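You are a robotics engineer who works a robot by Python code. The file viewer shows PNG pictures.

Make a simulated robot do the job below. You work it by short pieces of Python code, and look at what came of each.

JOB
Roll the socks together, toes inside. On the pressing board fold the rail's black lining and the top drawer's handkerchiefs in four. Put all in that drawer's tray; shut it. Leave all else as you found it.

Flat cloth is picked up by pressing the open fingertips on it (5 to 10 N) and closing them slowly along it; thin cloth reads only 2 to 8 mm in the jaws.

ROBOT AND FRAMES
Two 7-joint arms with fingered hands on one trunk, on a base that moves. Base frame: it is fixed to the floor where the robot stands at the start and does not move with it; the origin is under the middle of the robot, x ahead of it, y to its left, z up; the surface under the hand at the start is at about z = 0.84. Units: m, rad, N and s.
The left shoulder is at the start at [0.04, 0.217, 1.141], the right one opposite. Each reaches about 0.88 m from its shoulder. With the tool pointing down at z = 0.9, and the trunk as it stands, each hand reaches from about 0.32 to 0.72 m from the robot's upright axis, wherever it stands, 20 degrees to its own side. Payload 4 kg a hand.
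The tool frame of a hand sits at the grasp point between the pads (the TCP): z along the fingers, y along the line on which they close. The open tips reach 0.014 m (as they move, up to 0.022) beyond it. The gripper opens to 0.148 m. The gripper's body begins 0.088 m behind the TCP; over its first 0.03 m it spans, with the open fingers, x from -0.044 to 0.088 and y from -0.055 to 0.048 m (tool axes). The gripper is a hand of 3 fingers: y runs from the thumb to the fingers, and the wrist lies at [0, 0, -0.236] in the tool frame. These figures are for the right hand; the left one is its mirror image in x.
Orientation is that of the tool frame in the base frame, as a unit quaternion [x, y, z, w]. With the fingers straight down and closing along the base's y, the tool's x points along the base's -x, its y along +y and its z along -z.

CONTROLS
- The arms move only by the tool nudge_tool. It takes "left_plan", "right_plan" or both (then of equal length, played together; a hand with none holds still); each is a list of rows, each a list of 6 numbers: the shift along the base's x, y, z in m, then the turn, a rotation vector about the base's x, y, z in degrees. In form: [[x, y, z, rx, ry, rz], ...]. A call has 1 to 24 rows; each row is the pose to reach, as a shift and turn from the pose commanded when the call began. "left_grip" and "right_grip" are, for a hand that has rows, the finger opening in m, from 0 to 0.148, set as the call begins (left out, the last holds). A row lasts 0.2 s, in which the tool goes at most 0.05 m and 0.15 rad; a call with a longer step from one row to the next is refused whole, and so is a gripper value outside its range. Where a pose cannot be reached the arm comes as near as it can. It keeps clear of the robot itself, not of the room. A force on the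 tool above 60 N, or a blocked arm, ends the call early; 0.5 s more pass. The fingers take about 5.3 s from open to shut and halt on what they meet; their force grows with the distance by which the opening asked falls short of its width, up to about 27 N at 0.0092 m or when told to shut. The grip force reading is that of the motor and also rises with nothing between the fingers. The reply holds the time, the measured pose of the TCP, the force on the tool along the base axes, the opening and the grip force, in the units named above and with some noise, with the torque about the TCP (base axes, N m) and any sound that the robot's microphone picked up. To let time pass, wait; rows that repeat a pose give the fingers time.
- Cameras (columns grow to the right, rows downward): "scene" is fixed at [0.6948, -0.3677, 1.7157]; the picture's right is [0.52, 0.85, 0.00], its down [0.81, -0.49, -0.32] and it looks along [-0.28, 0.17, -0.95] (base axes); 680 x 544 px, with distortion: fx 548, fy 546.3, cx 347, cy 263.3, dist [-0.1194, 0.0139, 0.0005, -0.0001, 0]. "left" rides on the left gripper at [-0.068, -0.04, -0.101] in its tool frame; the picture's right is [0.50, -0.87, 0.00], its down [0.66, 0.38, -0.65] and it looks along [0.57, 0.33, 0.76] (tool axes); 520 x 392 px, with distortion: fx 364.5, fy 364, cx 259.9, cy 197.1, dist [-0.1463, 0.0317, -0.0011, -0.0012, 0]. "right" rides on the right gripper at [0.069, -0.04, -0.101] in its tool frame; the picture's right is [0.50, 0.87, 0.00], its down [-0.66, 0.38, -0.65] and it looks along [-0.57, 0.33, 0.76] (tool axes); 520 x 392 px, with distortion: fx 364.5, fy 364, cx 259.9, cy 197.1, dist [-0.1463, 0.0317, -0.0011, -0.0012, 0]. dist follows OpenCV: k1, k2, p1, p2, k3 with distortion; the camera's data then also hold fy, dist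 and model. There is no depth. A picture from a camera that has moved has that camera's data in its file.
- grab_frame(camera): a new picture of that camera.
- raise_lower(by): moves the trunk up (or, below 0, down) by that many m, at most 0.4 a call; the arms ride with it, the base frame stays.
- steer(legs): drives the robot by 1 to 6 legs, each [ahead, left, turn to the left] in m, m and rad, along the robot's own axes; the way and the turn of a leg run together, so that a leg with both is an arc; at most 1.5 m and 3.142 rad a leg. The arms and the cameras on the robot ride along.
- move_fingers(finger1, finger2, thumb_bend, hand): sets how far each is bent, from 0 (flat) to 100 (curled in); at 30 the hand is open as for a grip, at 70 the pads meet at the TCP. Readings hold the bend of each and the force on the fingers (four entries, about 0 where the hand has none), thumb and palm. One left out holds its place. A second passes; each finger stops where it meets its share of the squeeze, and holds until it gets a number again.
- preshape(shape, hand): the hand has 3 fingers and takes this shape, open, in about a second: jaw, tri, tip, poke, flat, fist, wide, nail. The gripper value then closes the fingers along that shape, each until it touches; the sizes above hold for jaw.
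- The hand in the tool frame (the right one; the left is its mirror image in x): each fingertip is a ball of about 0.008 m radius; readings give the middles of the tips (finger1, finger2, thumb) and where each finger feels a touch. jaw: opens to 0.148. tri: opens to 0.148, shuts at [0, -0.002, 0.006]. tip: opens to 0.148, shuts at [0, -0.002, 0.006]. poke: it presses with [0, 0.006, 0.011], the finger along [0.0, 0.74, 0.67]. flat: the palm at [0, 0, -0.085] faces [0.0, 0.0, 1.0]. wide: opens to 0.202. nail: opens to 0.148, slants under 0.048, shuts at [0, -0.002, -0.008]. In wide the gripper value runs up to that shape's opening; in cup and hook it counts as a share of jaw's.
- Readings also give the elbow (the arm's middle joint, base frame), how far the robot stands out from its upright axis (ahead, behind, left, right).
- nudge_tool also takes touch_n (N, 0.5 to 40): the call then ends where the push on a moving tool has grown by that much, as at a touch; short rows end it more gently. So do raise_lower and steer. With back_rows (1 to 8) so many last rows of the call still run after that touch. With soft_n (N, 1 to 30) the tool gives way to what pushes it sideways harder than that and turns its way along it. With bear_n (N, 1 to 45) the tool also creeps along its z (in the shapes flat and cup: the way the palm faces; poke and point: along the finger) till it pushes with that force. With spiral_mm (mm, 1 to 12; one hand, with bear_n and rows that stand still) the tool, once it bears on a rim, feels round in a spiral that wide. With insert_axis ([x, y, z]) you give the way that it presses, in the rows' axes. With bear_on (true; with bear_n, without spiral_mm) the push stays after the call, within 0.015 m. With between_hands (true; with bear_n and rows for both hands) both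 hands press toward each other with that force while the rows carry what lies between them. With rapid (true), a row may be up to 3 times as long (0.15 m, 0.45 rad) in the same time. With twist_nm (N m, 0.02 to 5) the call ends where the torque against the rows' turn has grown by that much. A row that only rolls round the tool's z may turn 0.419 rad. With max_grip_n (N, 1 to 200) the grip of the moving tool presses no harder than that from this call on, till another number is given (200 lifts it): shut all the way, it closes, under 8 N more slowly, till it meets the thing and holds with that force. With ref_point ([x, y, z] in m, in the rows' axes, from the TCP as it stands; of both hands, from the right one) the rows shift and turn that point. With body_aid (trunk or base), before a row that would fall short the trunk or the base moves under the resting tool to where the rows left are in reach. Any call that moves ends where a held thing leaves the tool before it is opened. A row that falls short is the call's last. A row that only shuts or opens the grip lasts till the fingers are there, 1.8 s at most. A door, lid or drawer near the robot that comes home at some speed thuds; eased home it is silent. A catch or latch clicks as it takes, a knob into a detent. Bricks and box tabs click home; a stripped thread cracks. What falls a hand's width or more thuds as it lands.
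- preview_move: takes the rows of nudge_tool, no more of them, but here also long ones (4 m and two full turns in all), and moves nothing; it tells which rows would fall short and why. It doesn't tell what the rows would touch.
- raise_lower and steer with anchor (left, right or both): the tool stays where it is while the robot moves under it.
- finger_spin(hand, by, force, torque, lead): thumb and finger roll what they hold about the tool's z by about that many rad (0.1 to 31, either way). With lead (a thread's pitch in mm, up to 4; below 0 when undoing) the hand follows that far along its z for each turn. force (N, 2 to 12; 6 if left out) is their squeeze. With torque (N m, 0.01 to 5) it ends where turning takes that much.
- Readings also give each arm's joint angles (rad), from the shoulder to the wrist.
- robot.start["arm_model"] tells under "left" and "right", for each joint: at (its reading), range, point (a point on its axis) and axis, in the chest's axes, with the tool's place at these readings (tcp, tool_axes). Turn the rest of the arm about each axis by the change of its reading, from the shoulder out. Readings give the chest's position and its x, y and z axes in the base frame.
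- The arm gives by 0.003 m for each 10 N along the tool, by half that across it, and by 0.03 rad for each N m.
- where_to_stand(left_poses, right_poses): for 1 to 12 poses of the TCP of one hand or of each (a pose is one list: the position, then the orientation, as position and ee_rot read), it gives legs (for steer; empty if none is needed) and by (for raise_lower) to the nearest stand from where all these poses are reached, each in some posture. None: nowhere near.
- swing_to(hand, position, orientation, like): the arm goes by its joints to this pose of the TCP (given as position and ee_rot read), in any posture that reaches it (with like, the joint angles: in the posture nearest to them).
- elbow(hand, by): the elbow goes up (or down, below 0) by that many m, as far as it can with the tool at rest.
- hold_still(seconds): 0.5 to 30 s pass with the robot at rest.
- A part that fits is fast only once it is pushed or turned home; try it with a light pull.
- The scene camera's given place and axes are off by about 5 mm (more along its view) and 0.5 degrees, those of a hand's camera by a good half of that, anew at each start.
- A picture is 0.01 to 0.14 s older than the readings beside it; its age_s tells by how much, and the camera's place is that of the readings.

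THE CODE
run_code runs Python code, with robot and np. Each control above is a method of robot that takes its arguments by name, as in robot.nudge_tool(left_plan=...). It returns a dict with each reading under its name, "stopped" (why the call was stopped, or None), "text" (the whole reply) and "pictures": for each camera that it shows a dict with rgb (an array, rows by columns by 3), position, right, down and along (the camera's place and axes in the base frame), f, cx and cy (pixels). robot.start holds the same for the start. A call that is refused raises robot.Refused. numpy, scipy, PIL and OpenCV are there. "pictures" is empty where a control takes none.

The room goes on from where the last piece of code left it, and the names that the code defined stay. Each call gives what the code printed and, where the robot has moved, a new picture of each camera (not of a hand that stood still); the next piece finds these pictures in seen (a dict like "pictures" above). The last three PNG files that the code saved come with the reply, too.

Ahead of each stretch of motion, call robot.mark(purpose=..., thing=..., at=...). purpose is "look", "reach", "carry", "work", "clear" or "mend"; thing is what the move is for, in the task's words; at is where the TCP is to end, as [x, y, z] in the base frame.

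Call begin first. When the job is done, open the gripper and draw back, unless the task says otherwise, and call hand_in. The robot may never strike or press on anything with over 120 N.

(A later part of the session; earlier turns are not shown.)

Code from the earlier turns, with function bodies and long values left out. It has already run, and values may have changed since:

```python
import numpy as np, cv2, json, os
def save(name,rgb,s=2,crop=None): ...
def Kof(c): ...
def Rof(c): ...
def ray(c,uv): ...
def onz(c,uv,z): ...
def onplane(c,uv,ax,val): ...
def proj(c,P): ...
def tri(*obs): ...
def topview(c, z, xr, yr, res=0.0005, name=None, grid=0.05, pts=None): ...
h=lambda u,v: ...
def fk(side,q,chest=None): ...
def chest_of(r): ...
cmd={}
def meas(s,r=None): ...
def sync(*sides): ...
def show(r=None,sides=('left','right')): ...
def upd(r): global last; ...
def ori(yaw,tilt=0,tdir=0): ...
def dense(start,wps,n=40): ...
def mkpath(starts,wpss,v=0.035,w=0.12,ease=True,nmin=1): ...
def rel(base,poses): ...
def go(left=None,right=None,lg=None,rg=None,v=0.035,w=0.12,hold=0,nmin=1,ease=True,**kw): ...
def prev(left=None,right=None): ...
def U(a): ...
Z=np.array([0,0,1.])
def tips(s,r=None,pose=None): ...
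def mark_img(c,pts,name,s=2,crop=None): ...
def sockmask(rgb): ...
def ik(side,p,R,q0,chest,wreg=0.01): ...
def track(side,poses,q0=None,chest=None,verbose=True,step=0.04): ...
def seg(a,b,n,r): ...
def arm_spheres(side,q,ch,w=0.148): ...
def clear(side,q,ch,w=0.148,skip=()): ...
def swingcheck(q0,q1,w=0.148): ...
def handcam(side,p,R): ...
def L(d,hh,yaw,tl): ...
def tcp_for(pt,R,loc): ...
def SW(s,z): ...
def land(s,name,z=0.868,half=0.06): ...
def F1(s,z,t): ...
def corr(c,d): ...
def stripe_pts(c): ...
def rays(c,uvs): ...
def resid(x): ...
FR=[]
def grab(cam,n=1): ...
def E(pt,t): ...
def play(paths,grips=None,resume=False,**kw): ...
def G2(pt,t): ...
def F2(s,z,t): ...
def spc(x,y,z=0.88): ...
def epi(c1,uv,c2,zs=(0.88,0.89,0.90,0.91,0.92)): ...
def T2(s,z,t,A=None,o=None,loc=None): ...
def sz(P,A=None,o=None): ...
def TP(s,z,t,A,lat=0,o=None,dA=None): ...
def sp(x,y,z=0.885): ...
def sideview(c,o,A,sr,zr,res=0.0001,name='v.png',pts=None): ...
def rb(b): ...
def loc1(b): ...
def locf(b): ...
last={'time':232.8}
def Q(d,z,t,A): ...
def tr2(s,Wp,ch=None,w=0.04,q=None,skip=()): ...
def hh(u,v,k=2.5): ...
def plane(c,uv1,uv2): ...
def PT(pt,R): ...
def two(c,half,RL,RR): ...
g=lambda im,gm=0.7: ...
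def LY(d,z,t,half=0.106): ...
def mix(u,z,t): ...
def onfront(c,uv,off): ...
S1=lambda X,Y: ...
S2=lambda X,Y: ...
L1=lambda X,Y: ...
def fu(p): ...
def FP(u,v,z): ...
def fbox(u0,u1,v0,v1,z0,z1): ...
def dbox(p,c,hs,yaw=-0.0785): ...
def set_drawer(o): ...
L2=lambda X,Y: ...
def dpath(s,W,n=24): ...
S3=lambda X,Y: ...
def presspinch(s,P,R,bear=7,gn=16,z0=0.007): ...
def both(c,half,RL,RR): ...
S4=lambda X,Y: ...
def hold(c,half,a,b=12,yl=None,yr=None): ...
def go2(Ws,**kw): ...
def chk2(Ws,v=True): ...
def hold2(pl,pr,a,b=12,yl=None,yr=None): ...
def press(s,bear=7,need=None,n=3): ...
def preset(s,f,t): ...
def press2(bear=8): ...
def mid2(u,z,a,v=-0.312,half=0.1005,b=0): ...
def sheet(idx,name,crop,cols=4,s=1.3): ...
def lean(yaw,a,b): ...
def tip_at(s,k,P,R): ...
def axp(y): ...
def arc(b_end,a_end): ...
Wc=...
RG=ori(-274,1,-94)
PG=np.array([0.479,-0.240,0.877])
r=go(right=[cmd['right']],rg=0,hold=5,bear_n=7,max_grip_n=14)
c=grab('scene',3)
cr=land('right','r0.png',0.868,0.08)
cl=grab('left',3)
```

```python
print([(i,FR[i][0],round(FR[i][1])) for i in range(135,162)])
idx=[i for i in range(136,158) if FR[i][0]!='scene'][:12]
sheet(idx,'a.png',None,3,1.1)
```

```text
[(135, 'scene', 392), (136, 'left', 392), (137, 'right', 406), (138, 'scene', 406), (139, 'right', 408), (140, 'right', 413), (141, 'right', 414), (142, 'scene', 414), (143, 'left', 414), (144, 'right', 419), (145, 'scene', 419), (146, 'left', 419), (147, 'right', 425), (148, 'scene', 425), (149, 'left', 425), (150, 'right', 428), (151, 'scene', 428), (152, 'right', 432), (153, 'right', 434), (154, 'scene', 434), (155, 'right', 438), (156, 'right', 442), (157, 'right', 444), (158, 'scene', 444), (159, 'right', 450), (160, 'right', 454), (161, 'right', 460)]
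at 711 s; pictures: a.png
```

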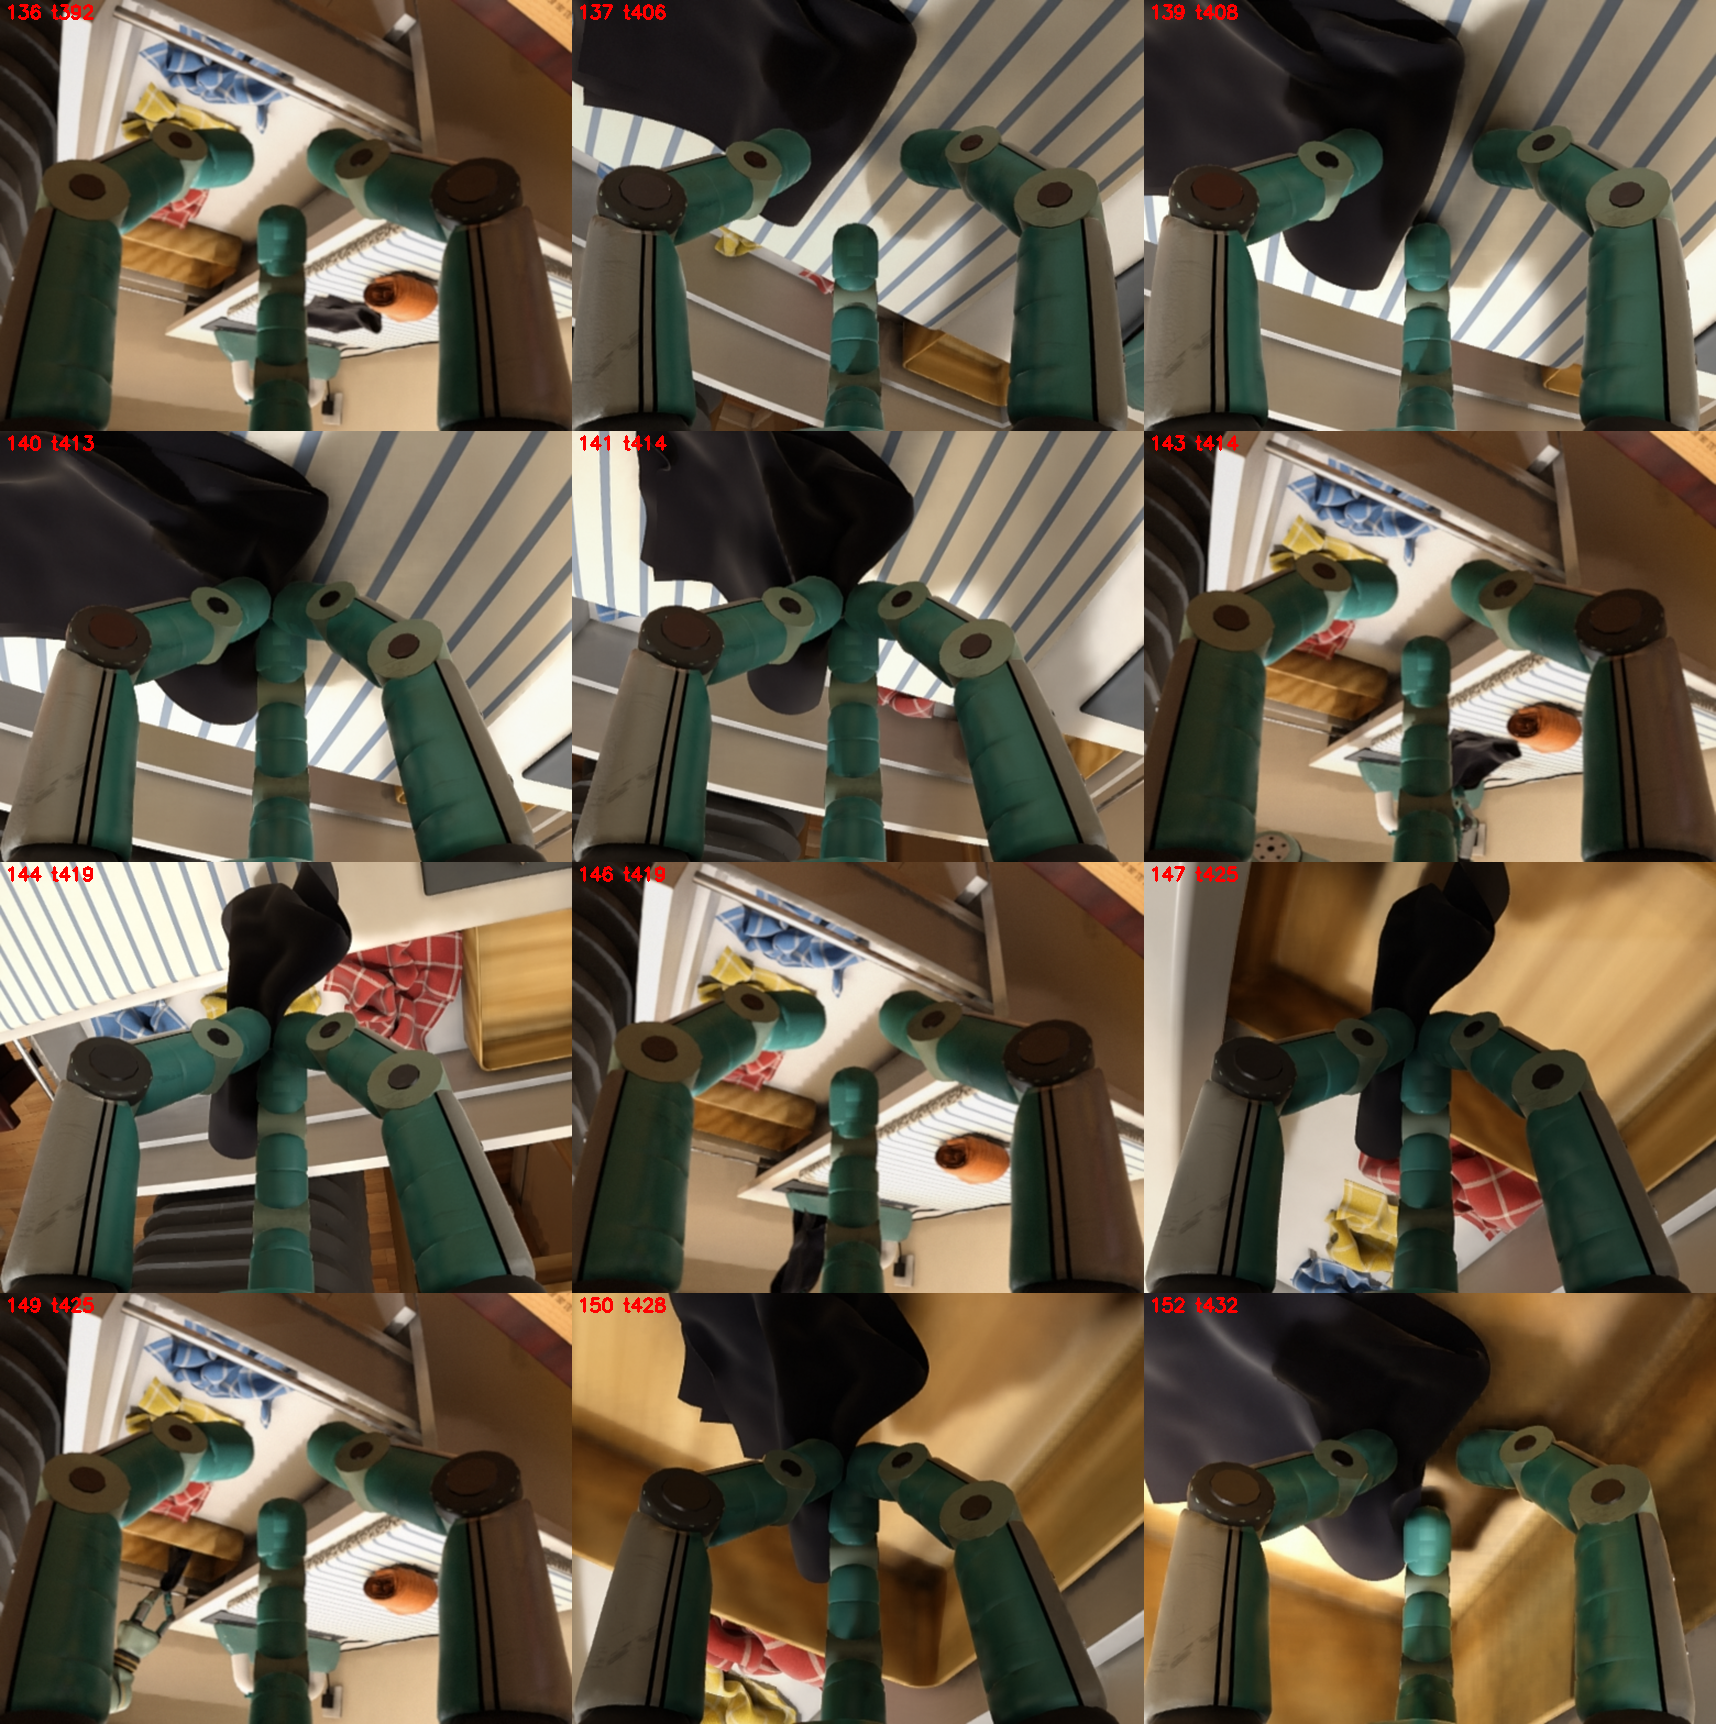

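```python
robot.mark(purpose='carry',thing='yellow handkerchief',at=list(map(float,FP(-0.085,-0.732,0.672))))
r=go(right=[(np.array([0.480,-0.236,0.900]),RG)],v=0.008,resume=True); show(sides=('right',))
c=grab('scene',3); save('s.png',c['rgb'],5,crop=(270,200,450,350))
cr=grab('right',2); save('r.png',cr['rgb'],2); cl=grab('left',3); save('l.png',cl['rgb'],5,crop=(170,240,370,392))
```

```text
STOP: stopped in row 5 (right hand): the held thing left the tool; the commanded pose is now the measured one
t 713.1 stopped None
right p [ 0.4797 -0.2363  0.8997] z [-0.    0.02 -1.  ] y [0.07 1.   0.02] F [0.2, -1.0, -0.6] w 0.0 gf 3.4 ff [0.0, 0.0, 0.0, 0.1, 0.1, 0.1] 
    q [1.457, 0.197, -1.55, 1.1, 2.053, -1.815, -0.108] elb [0.264, -0.425, 1.156]
at 713 s; pictures: scene, right, s.png, r.png, l.png
```

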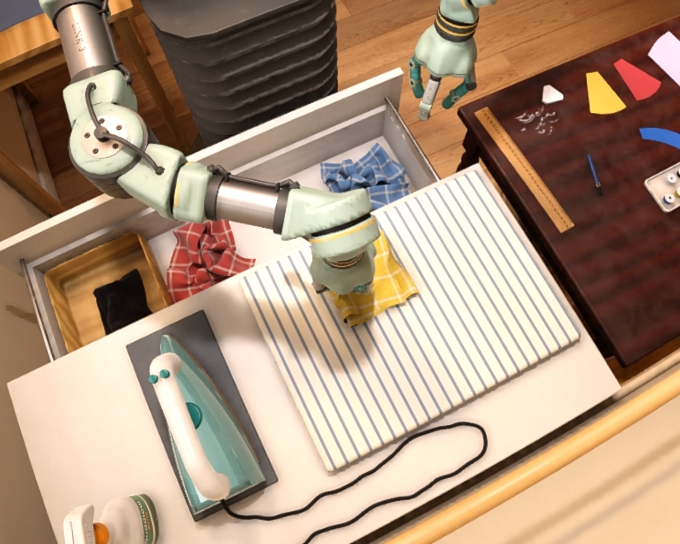

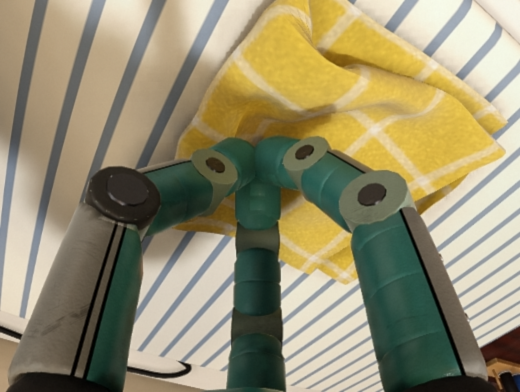

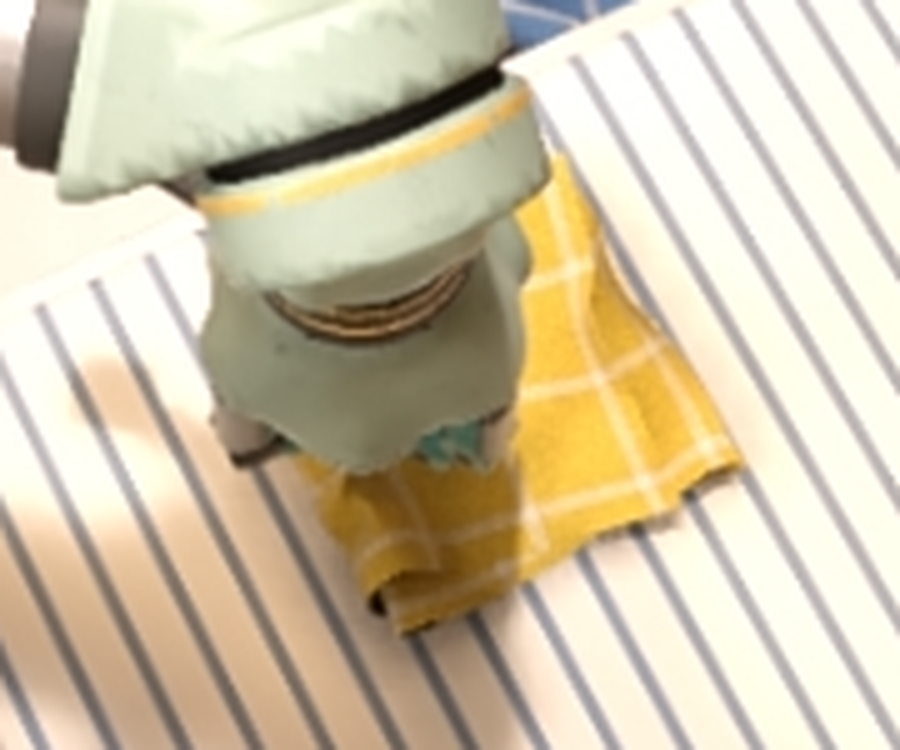

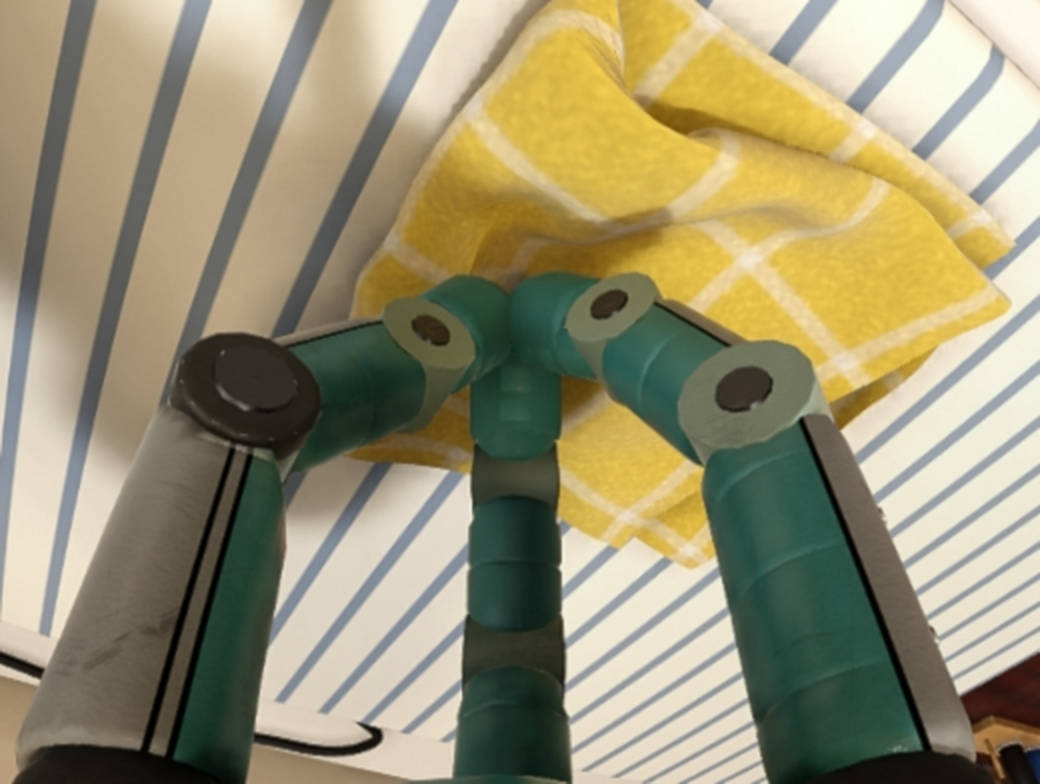

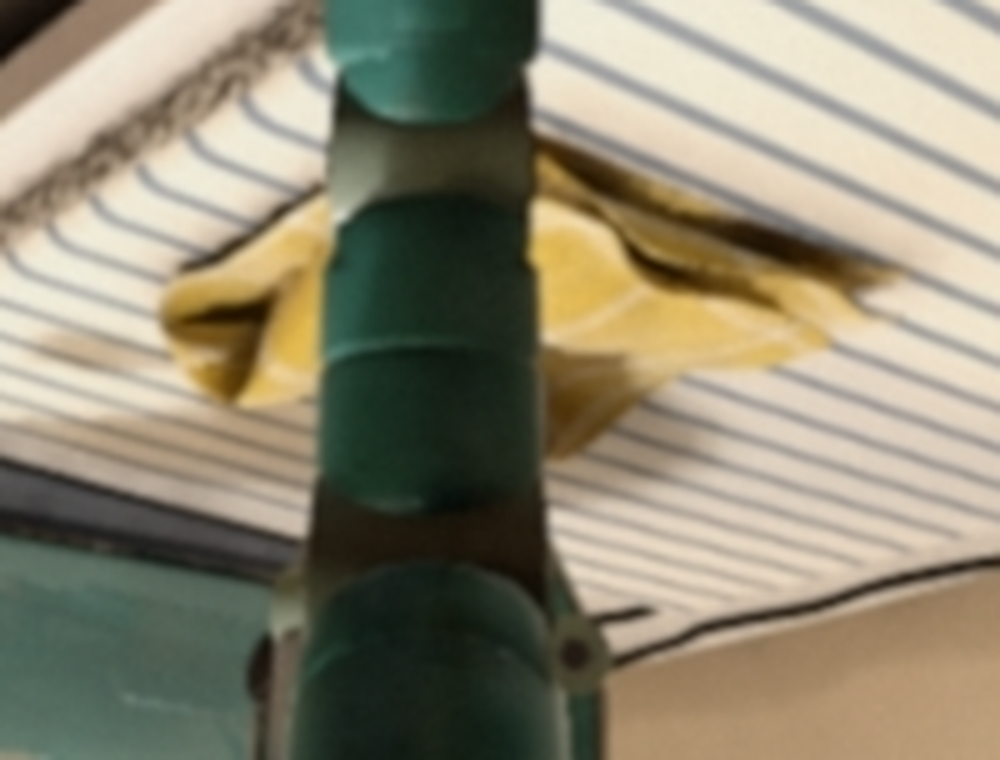

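```python
PG=np.array([0.483,-0.2225,0.877])
robot.mark(purpose='mend',thing='yellow handkerchief',at=list(map(float,PG)))
r=go(right=[(PG+Z*0.028,RG)],rg=0.03,v=0.02,resume=True)
preset('right',67,45)
c1=land('right','r0.png',0.87,0.08); print(tips('right').round(4))
```

```text
right [67.0, 67.0, 45.0] [[0.0118, 0.007, 0.0059], [-0.012, 0.0067, 0.0058], [0.0005, -0.0537, 0.0058]]
[[ 0.4718 -0.2144  0.8994]
 [ 0.4955 -0.2163  0.8994]
 [ 0.4788 -0.2757  0.8982]]
at 715 s; pictures: scene, right, r0.png
```

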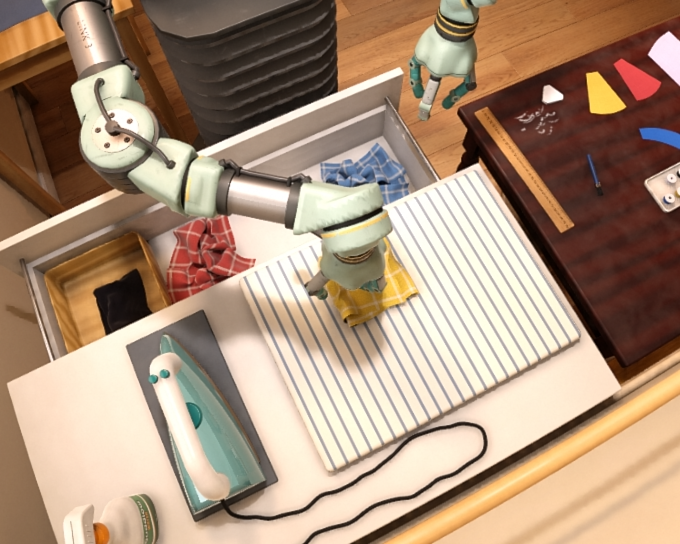

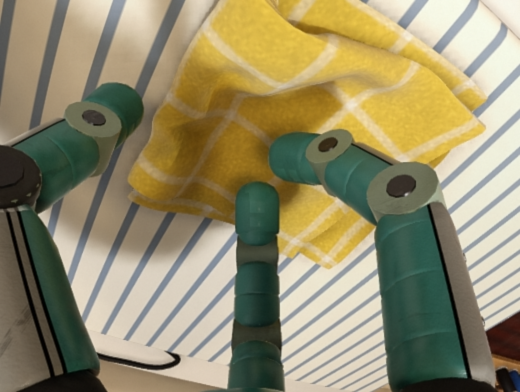

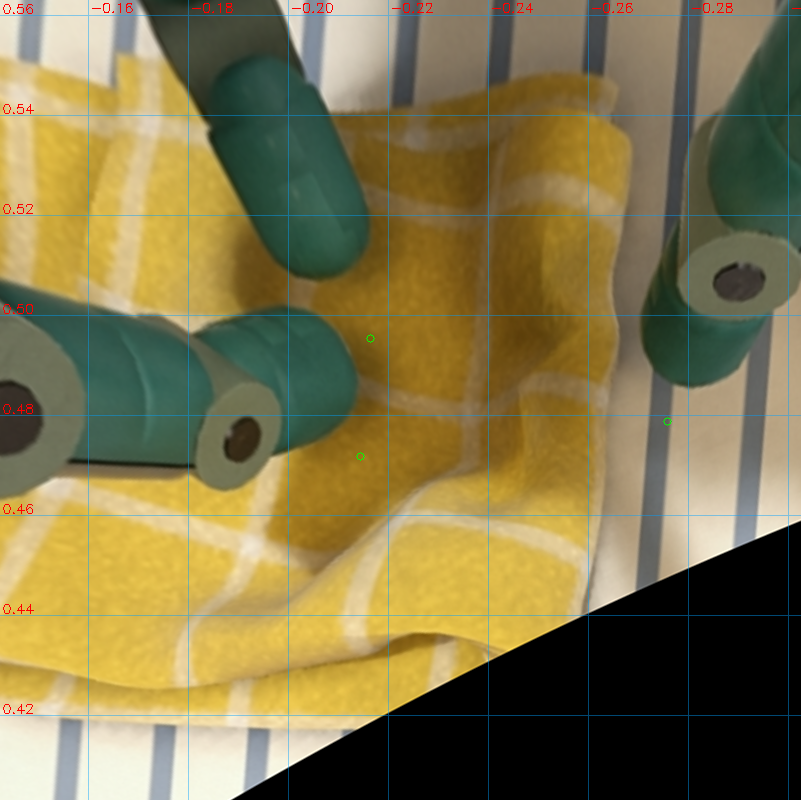

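```python
r=go(right=[(PG+Z*0.005,RG)],v=0.012,touch_n=5,resume=True)
r=press('right',7); print(r['right_position'],r['right_ft_force'],tips('right').round(4).tolist())
r=go(right=[cmd['right']],rg=0,hold=8,bear_n=7,max_grip_n=15)
print('shut',r['right_position'],r['right_ft_force'],r['right_width'],r['right_grasp_force'],r['right_finger forces'])
cr=grab('right',2); save('r0.png',cr['rgb'],2)
if r['right_grasp_force']>8:
    robot.mark(purpose='carry',thing='yellow handkerchief',at=list(map(float,FP(-0.085,-0.732,0.672))))
    r=go(right=[(np.array([0.483,-0.217,0.900]),RG)],v=0.008,resume=True); show(sides=('right',))
cr=grab('right',2); save('r.png',cr['rgb'],2); cl=grab('left',3); save('l.png',cl['rgb'],5,crop=(170,240,370,392))
```

```text
[0.483, -0.2218, 0.8776] [0.1, -0.6, 6.6] [[0.471, -0.214, 0.8722], [0.4947, -0.2154, 0.8732], [0.4788, -0.2752, 0.8706]]
shut [0.4829, -0.2215, 0.8766] [-0.8, -1.9, 6.5] 0.0166 15.0 [0.0, 0.0, 0.0, 0.1, 0.1, 0.0]
t 723.8 stopped None
right p [ 0.4828 -0.2182  0.8966] z [ 0.01  0.01 -1.  ] y [0.07 1.   0.01] F [-0.8, -1.3, -0.1] w 0.0151 gf 15.4 ff [0.0, 0.0, 0.0, 0.0, 0.0, 0.0] 
    q [1.45, 0.147, -1.546, 1.058, 2.035, -1.815, -0.101] elb [0.267, -0.407, 1.154]
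at 724 s; pictures: scene, right, r0.png, r.png, l.png
```

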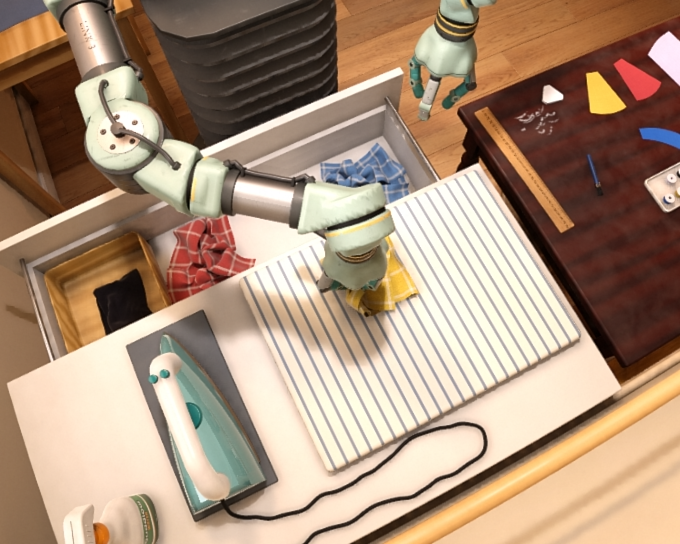

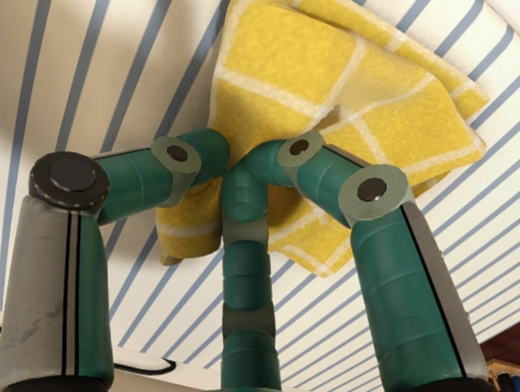

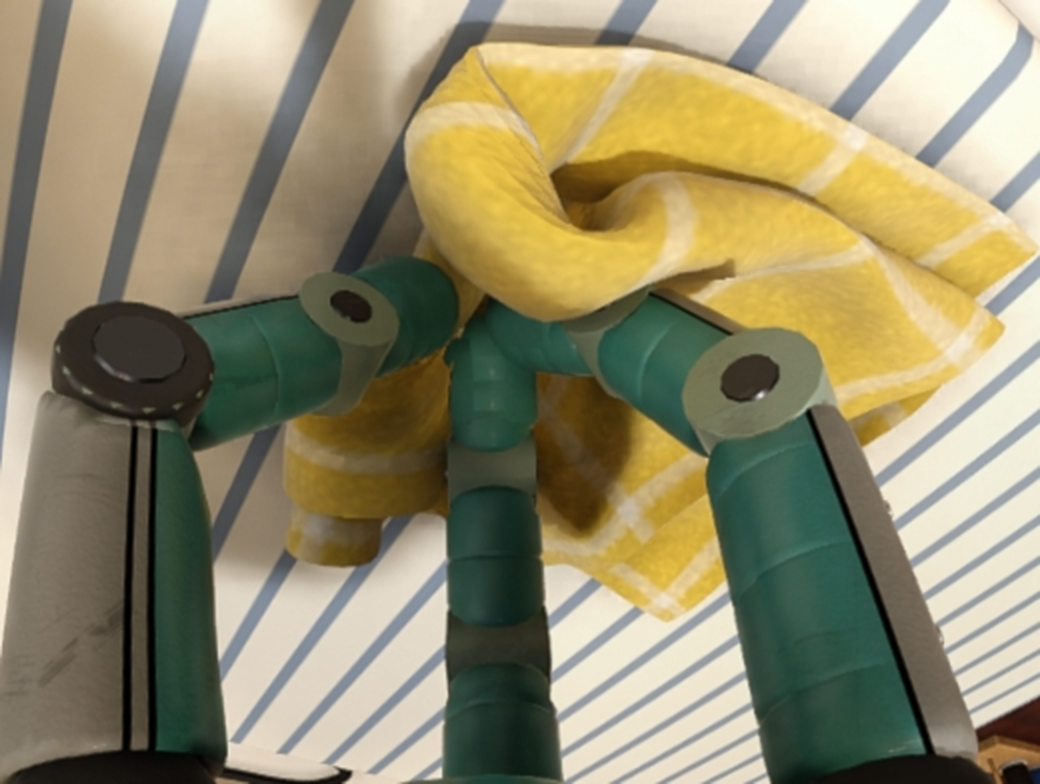

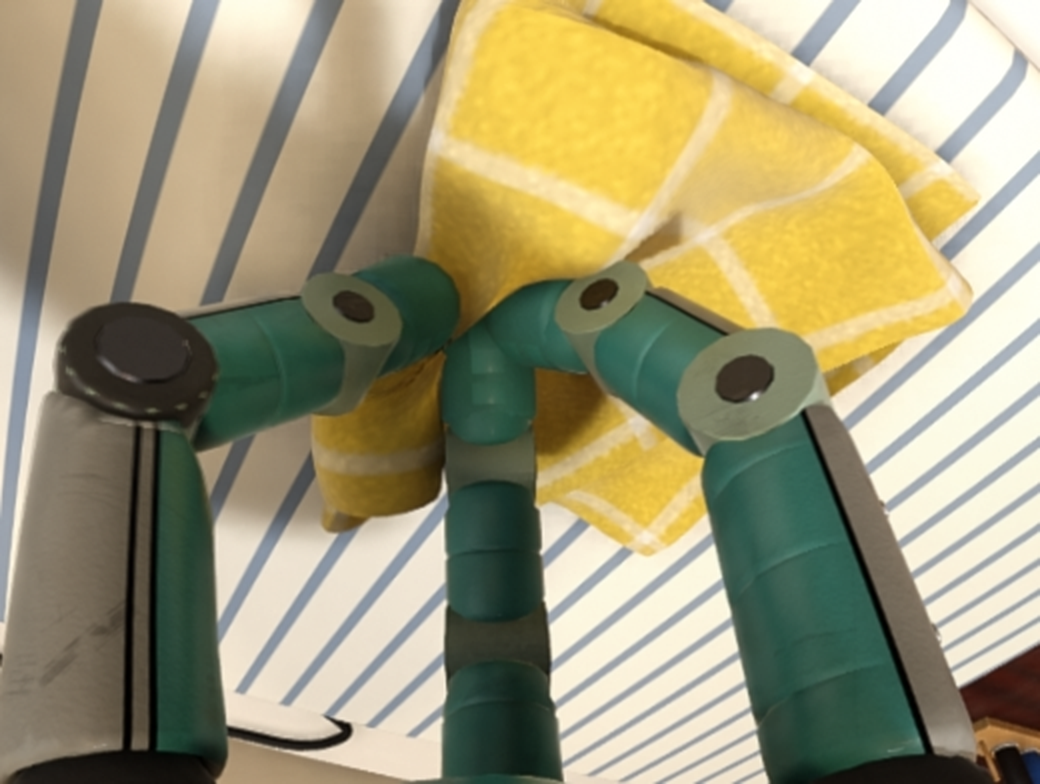

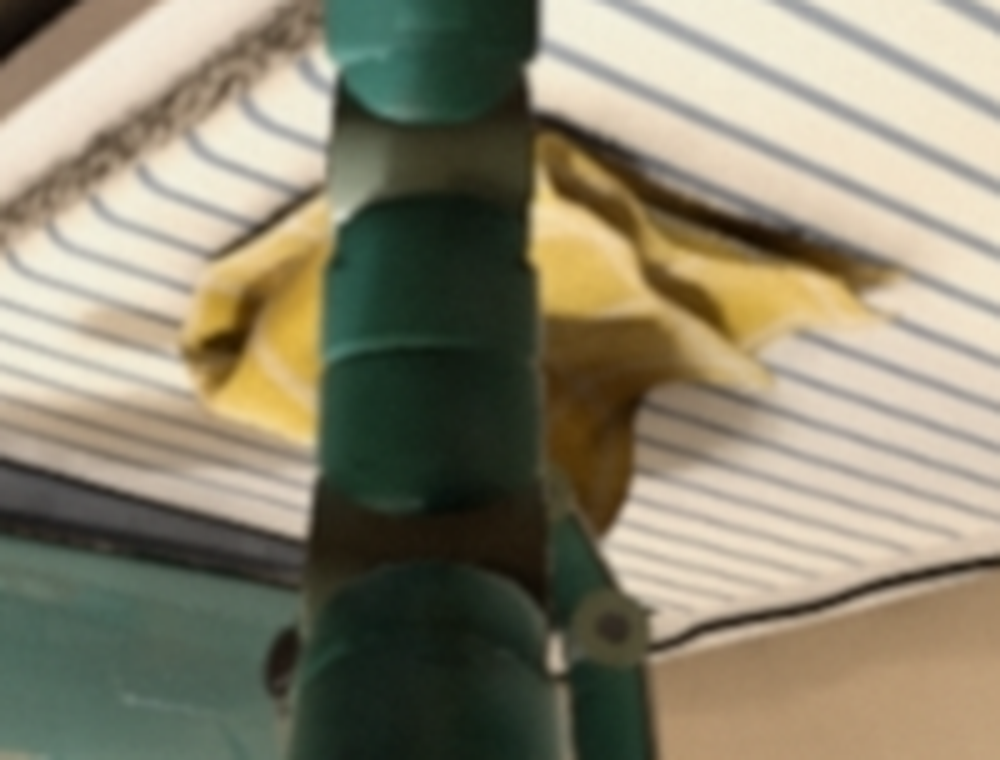

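```python
W=[(np.array([0.483,-0.197,0.935]),RG),(np.array([0.478,-0.185,0.985]),RG),(np.array([0.455,-0.225,1.03]),ori(-270,1,-90))]
r=go(right=W,v=0.02,resume=True); show(sides=('right',))
c=grab('scene',3); save('s.png',c['rgb'],5,crop=(260,160,440,340))
cr=grab('right',2); save('r.png',cr['rgb'],2); cl=grab('left',3); save('l.png',cl['rgb'],5,crop=(150,240,350,392))
```

```text
t 726.8 stopped None
right p [ 0.4549 -0.2252  1.0271] z [ 0.    0.02 -1.  ] y [-0.    1.    0.02] F [0.3, -1.4, 0.8] w 0.0137 gf 14.9 ff [0.1, 0.1, 0.0, 0.1, 0.1, 0.1] 
    q [1.679, 0.227, -1.529, 1.246, 2.328, -2.025, 0.047] elb [0.262, -0.436, 1.237]
at 728 s; pictures: scene, right, s.png, r.png, l.png
```

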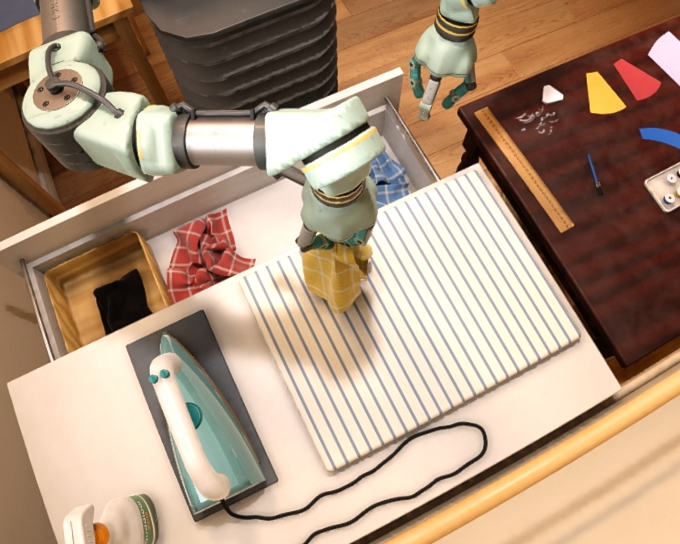

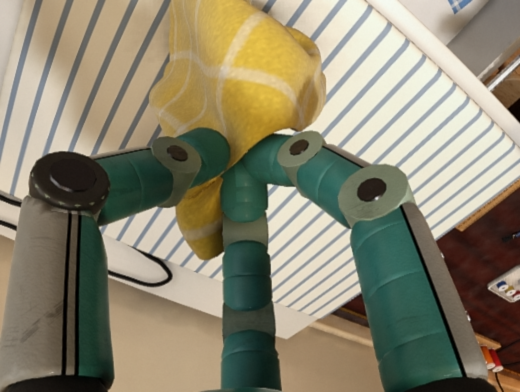

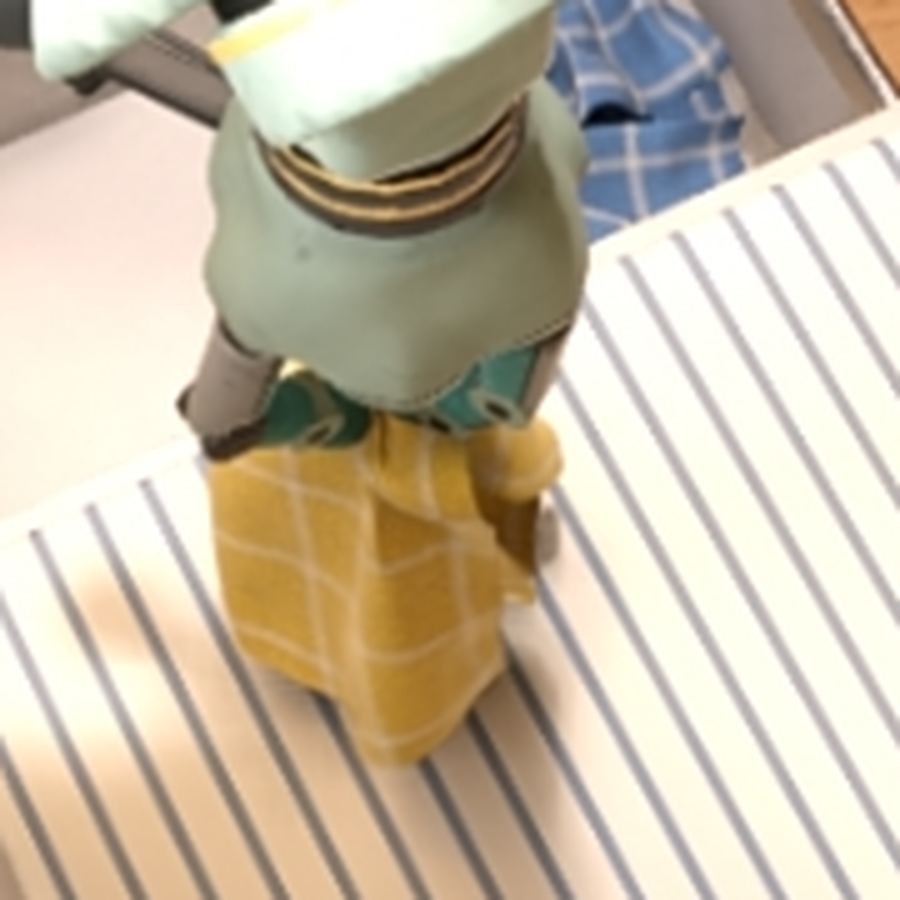

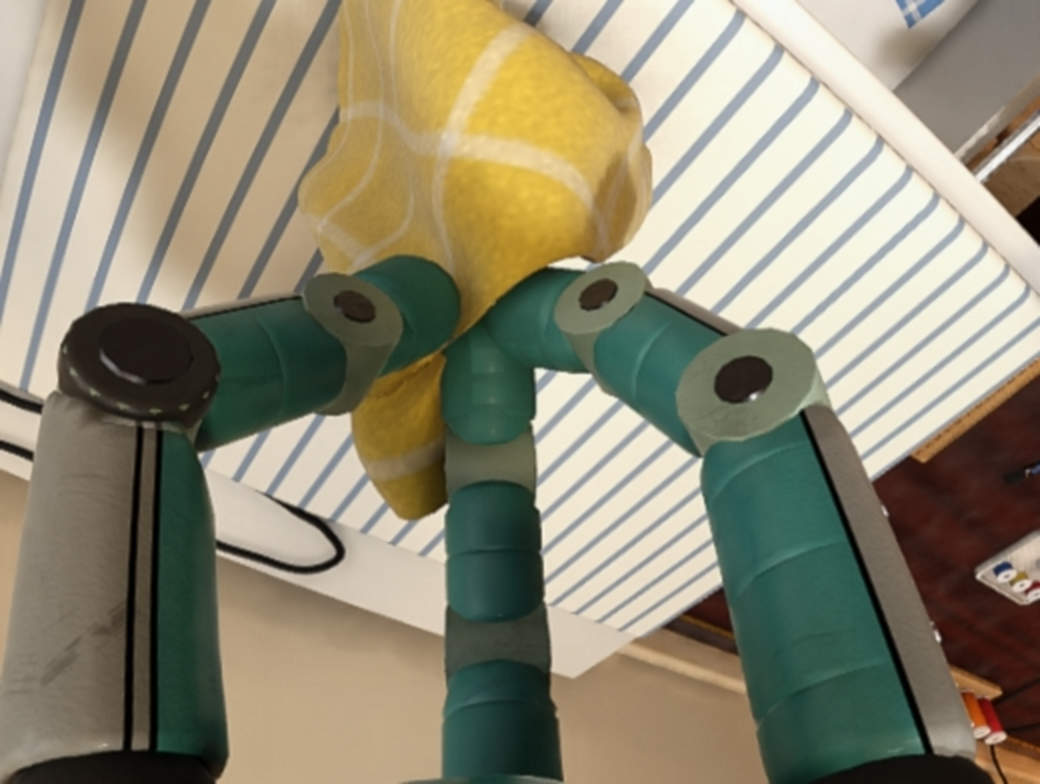

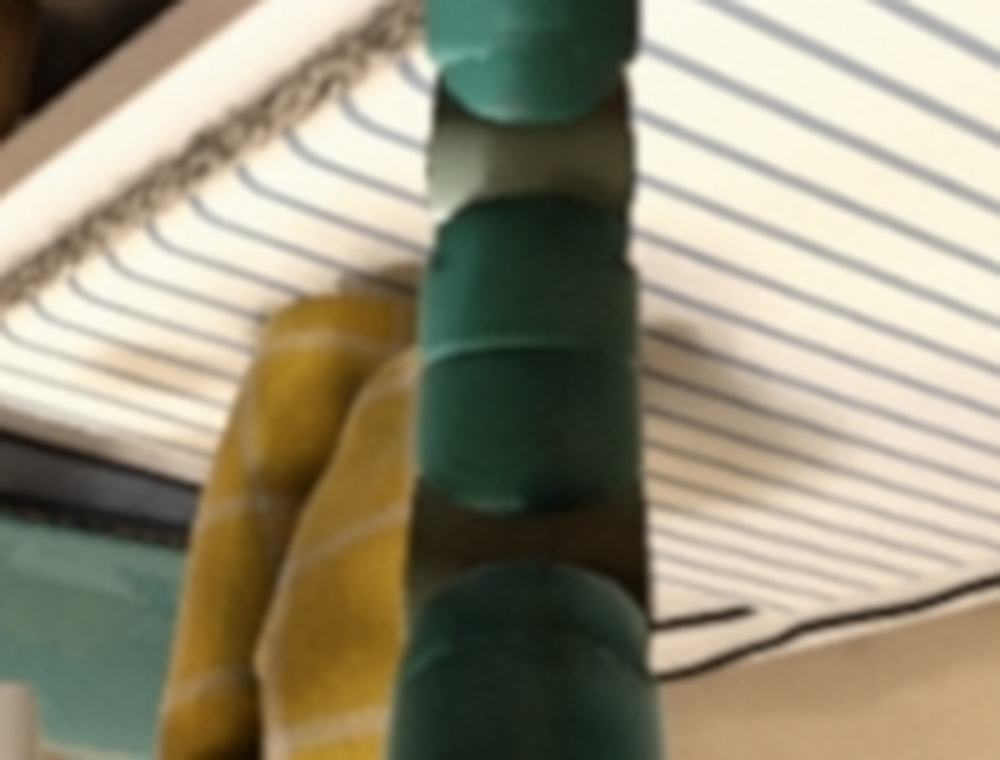

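```python
W=[(np.array([0.39,-0.36,1.045]),ori(-248,2,170)),(np.array([0.30,-0.49,1.01]),ori(-212,4,175))]
W2=[(FP(-0.15,-0.722,0.93),ori(-186,5,175.5)),(FP(-0.185,-0.732,0.81),ori(-184.5,0,175.5))]
tr2('right',W+W2,w=0)
print(prev(right=W+W2)['text'][:30])
r=go(right=W,v=0.025,resume=True); show(sides=('right',))
c=grab('scene',3); uv=proj(c,meas('right')[0]-Z*0.05)[0]; save('s.png',c['rgb'],6,crop=(int(uv[0]-75),int(uv[1]-75),int(uv[0]+75),int(uv[1]+75)))
cr=grab('right',2); cl=grab('left',3); uv=proj(cl,meas('right')[0]-Z*0.06)[0]; print(uv); save('l.png',cl['rgb'],6,crop=(int(uv[0]-75),int(uv[1]-75),int(uv[0]+75),int(uv[1]+75)))
```

```text
[ 0.39 -0.36  1.04] err 0.000 0.0 q [ 1.67  0.63 -1.45  1.67  2.38 -2.14 -0.25] elb [ 0.2  -0.57  1.23] wr [ 0.38 -0.36  1.28]
       [('handle', 0.14), ('iron', 0.145), ('board', 0.169)]
[ 0.3  -0.49  1.01] err 0.000 0.0 q [ 1.43  1.07 -1.22  2.01  2.33 -2.2  -0.96] elb [ 0.08 -0.67  1.18] wr [ 0.28 -0.49  1.25]
       [('iron', 0.115), ('handle', 0.126), ('wall', 0.142)]
[ 0.2  -0.61  0.93] err 0.000 0.0 q [ 1.04  1.54 -1.14  2.14  1.97 -1.71 -1.99] elb [-0.08 -0.72  1.19] wr [ 0.18 -0.61  1.16]
       [('wall', 0.084), ('panel', 0.146), ('iron', 0.153)]
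[ 0.16 -0.62  0.81] err 0.000 0.0 q [ 0.82  1.49 -1.31  2.04  1.67 -1.38 -2.15] elb [-0.07 -0.72  1.16] wr [ 0.16 -0.62  1.05]
       [('panel', 0.053), ('wall', 0.086), ('dfront', 0.089)]
every row is in reach
right fingertips at the last pose, as now bent (base frame): [[0.16, -0.623, 0.802], [0.164, -0.613, 0.802], [0.18, -0.618, 0.803]]
every row is in reach
right fi
t 731.7 stopped None
right p [ 0.3    -0.4912  1.0065] z [ 0.07 -0.   -1.  ] y [-0.85  0.53 -0.06] F [0.1, -1.5, 0.7] w 0.0137 gf 14.9 ff [0.1, 0.0, 0.0, 0.0, 0.0, 0.2] 
    q [1.45, 1.075, -1.248, 2.026, 2.313, -2.169, -0.97] elb [0.08, -0.677, 1.182]
[ 46.1672 378.9166]
at 734 s; pictures: scene, right, s.png, l.png
```

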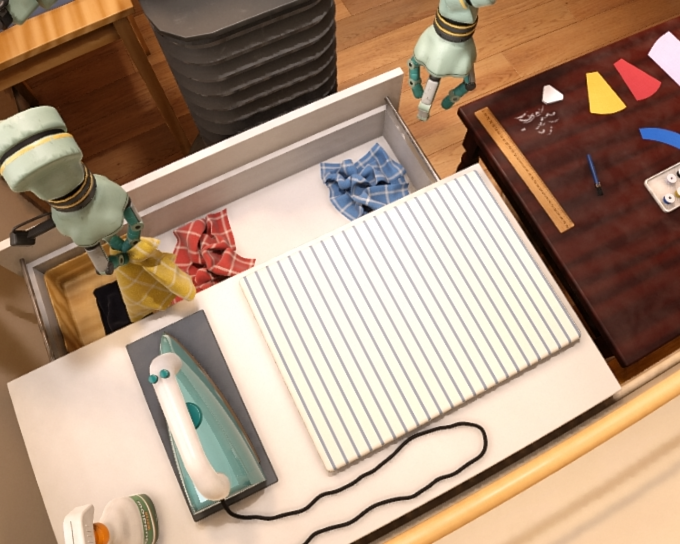

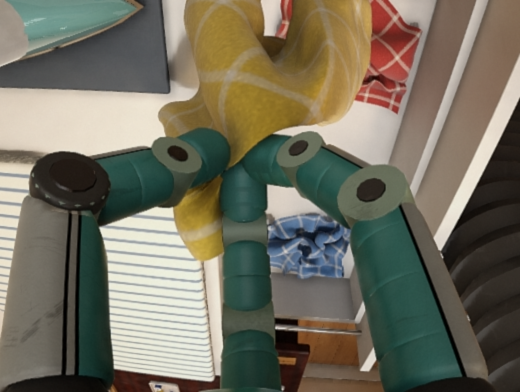

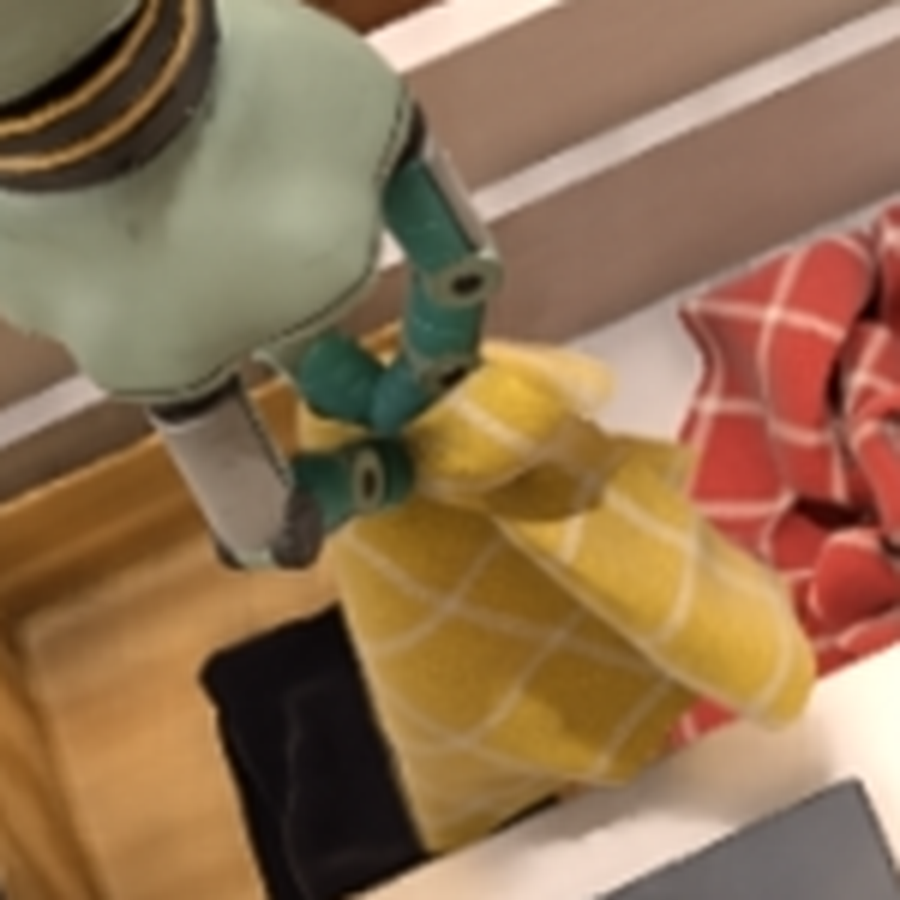

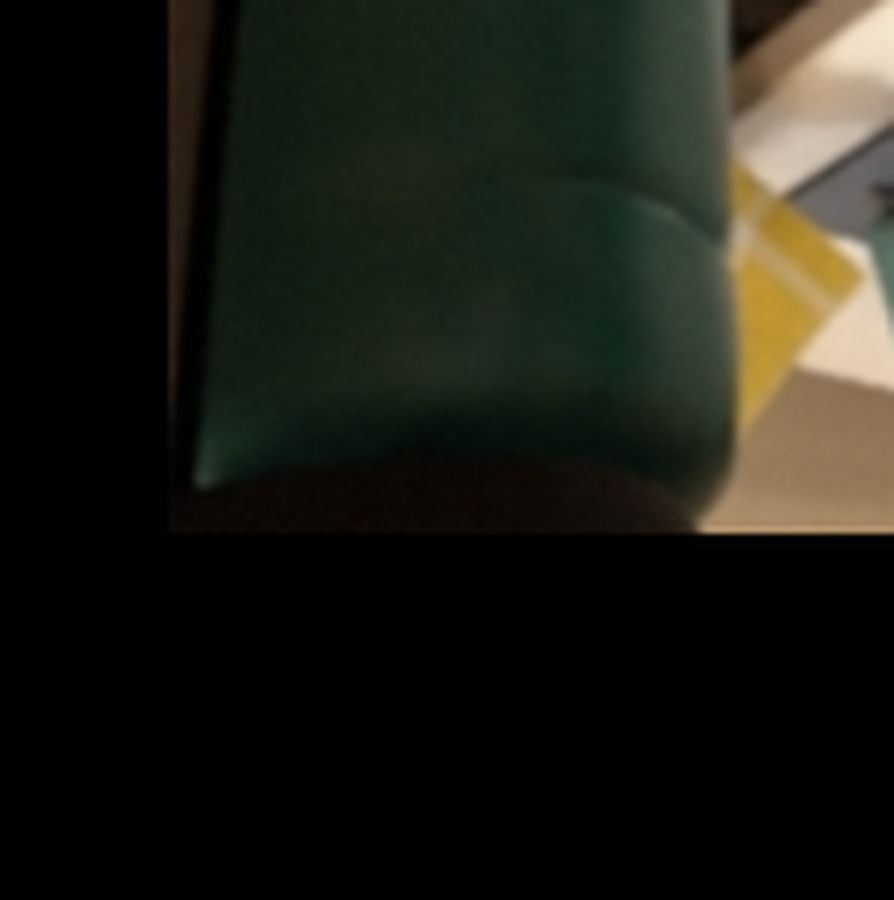

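```python
W2=[(FP(-0.15,-0.715,0.93),ori(-188,5,175.5)),(FP(-0.176,-0.732,0.815),ori(-184.5,0,175.5))]
r=go(right=W2,v=0.025,resume=True); show(sides=('right',))
c=grab('scene',3); uv=proj(c,meas('right')[0]-Z*0.08)[0]; save('s.png',c['rgb'],6,crop=(max(0,int(uv[0]-75)),int(uv[1]-75),int(uv[0]+75),int(uv[1]+75)))
cr=grab('right',2); save('r.png',cr['rgb'],2); cl=grab('left',3); uv=proj(cl,meas('right')[0]-Z*0.06)[0]; print(uv); save('l.png',cl['rgb'],2)
```

```text
t 737.0 stopped None
right p [ 0.1683 -0.6175  0.812 ] z [ 0.    0.01 -1.  ] y [-1.    0.07 -0.  ] F [-0.4, -0.6, 0.9] w 0.0133 gf 14.6 ff [0.0, 0.1, 0.0, 0.1, 0.0, 0.1] 
    q [0.813, 1.482, -1.278, 2.032, 1.695, -1.398, -2.154] elb [-0.072, -0.718, 1.161]
[  1.1007 263.4177]
at 738 s; pictures: scene, right, s.png, r.png, l.png
```

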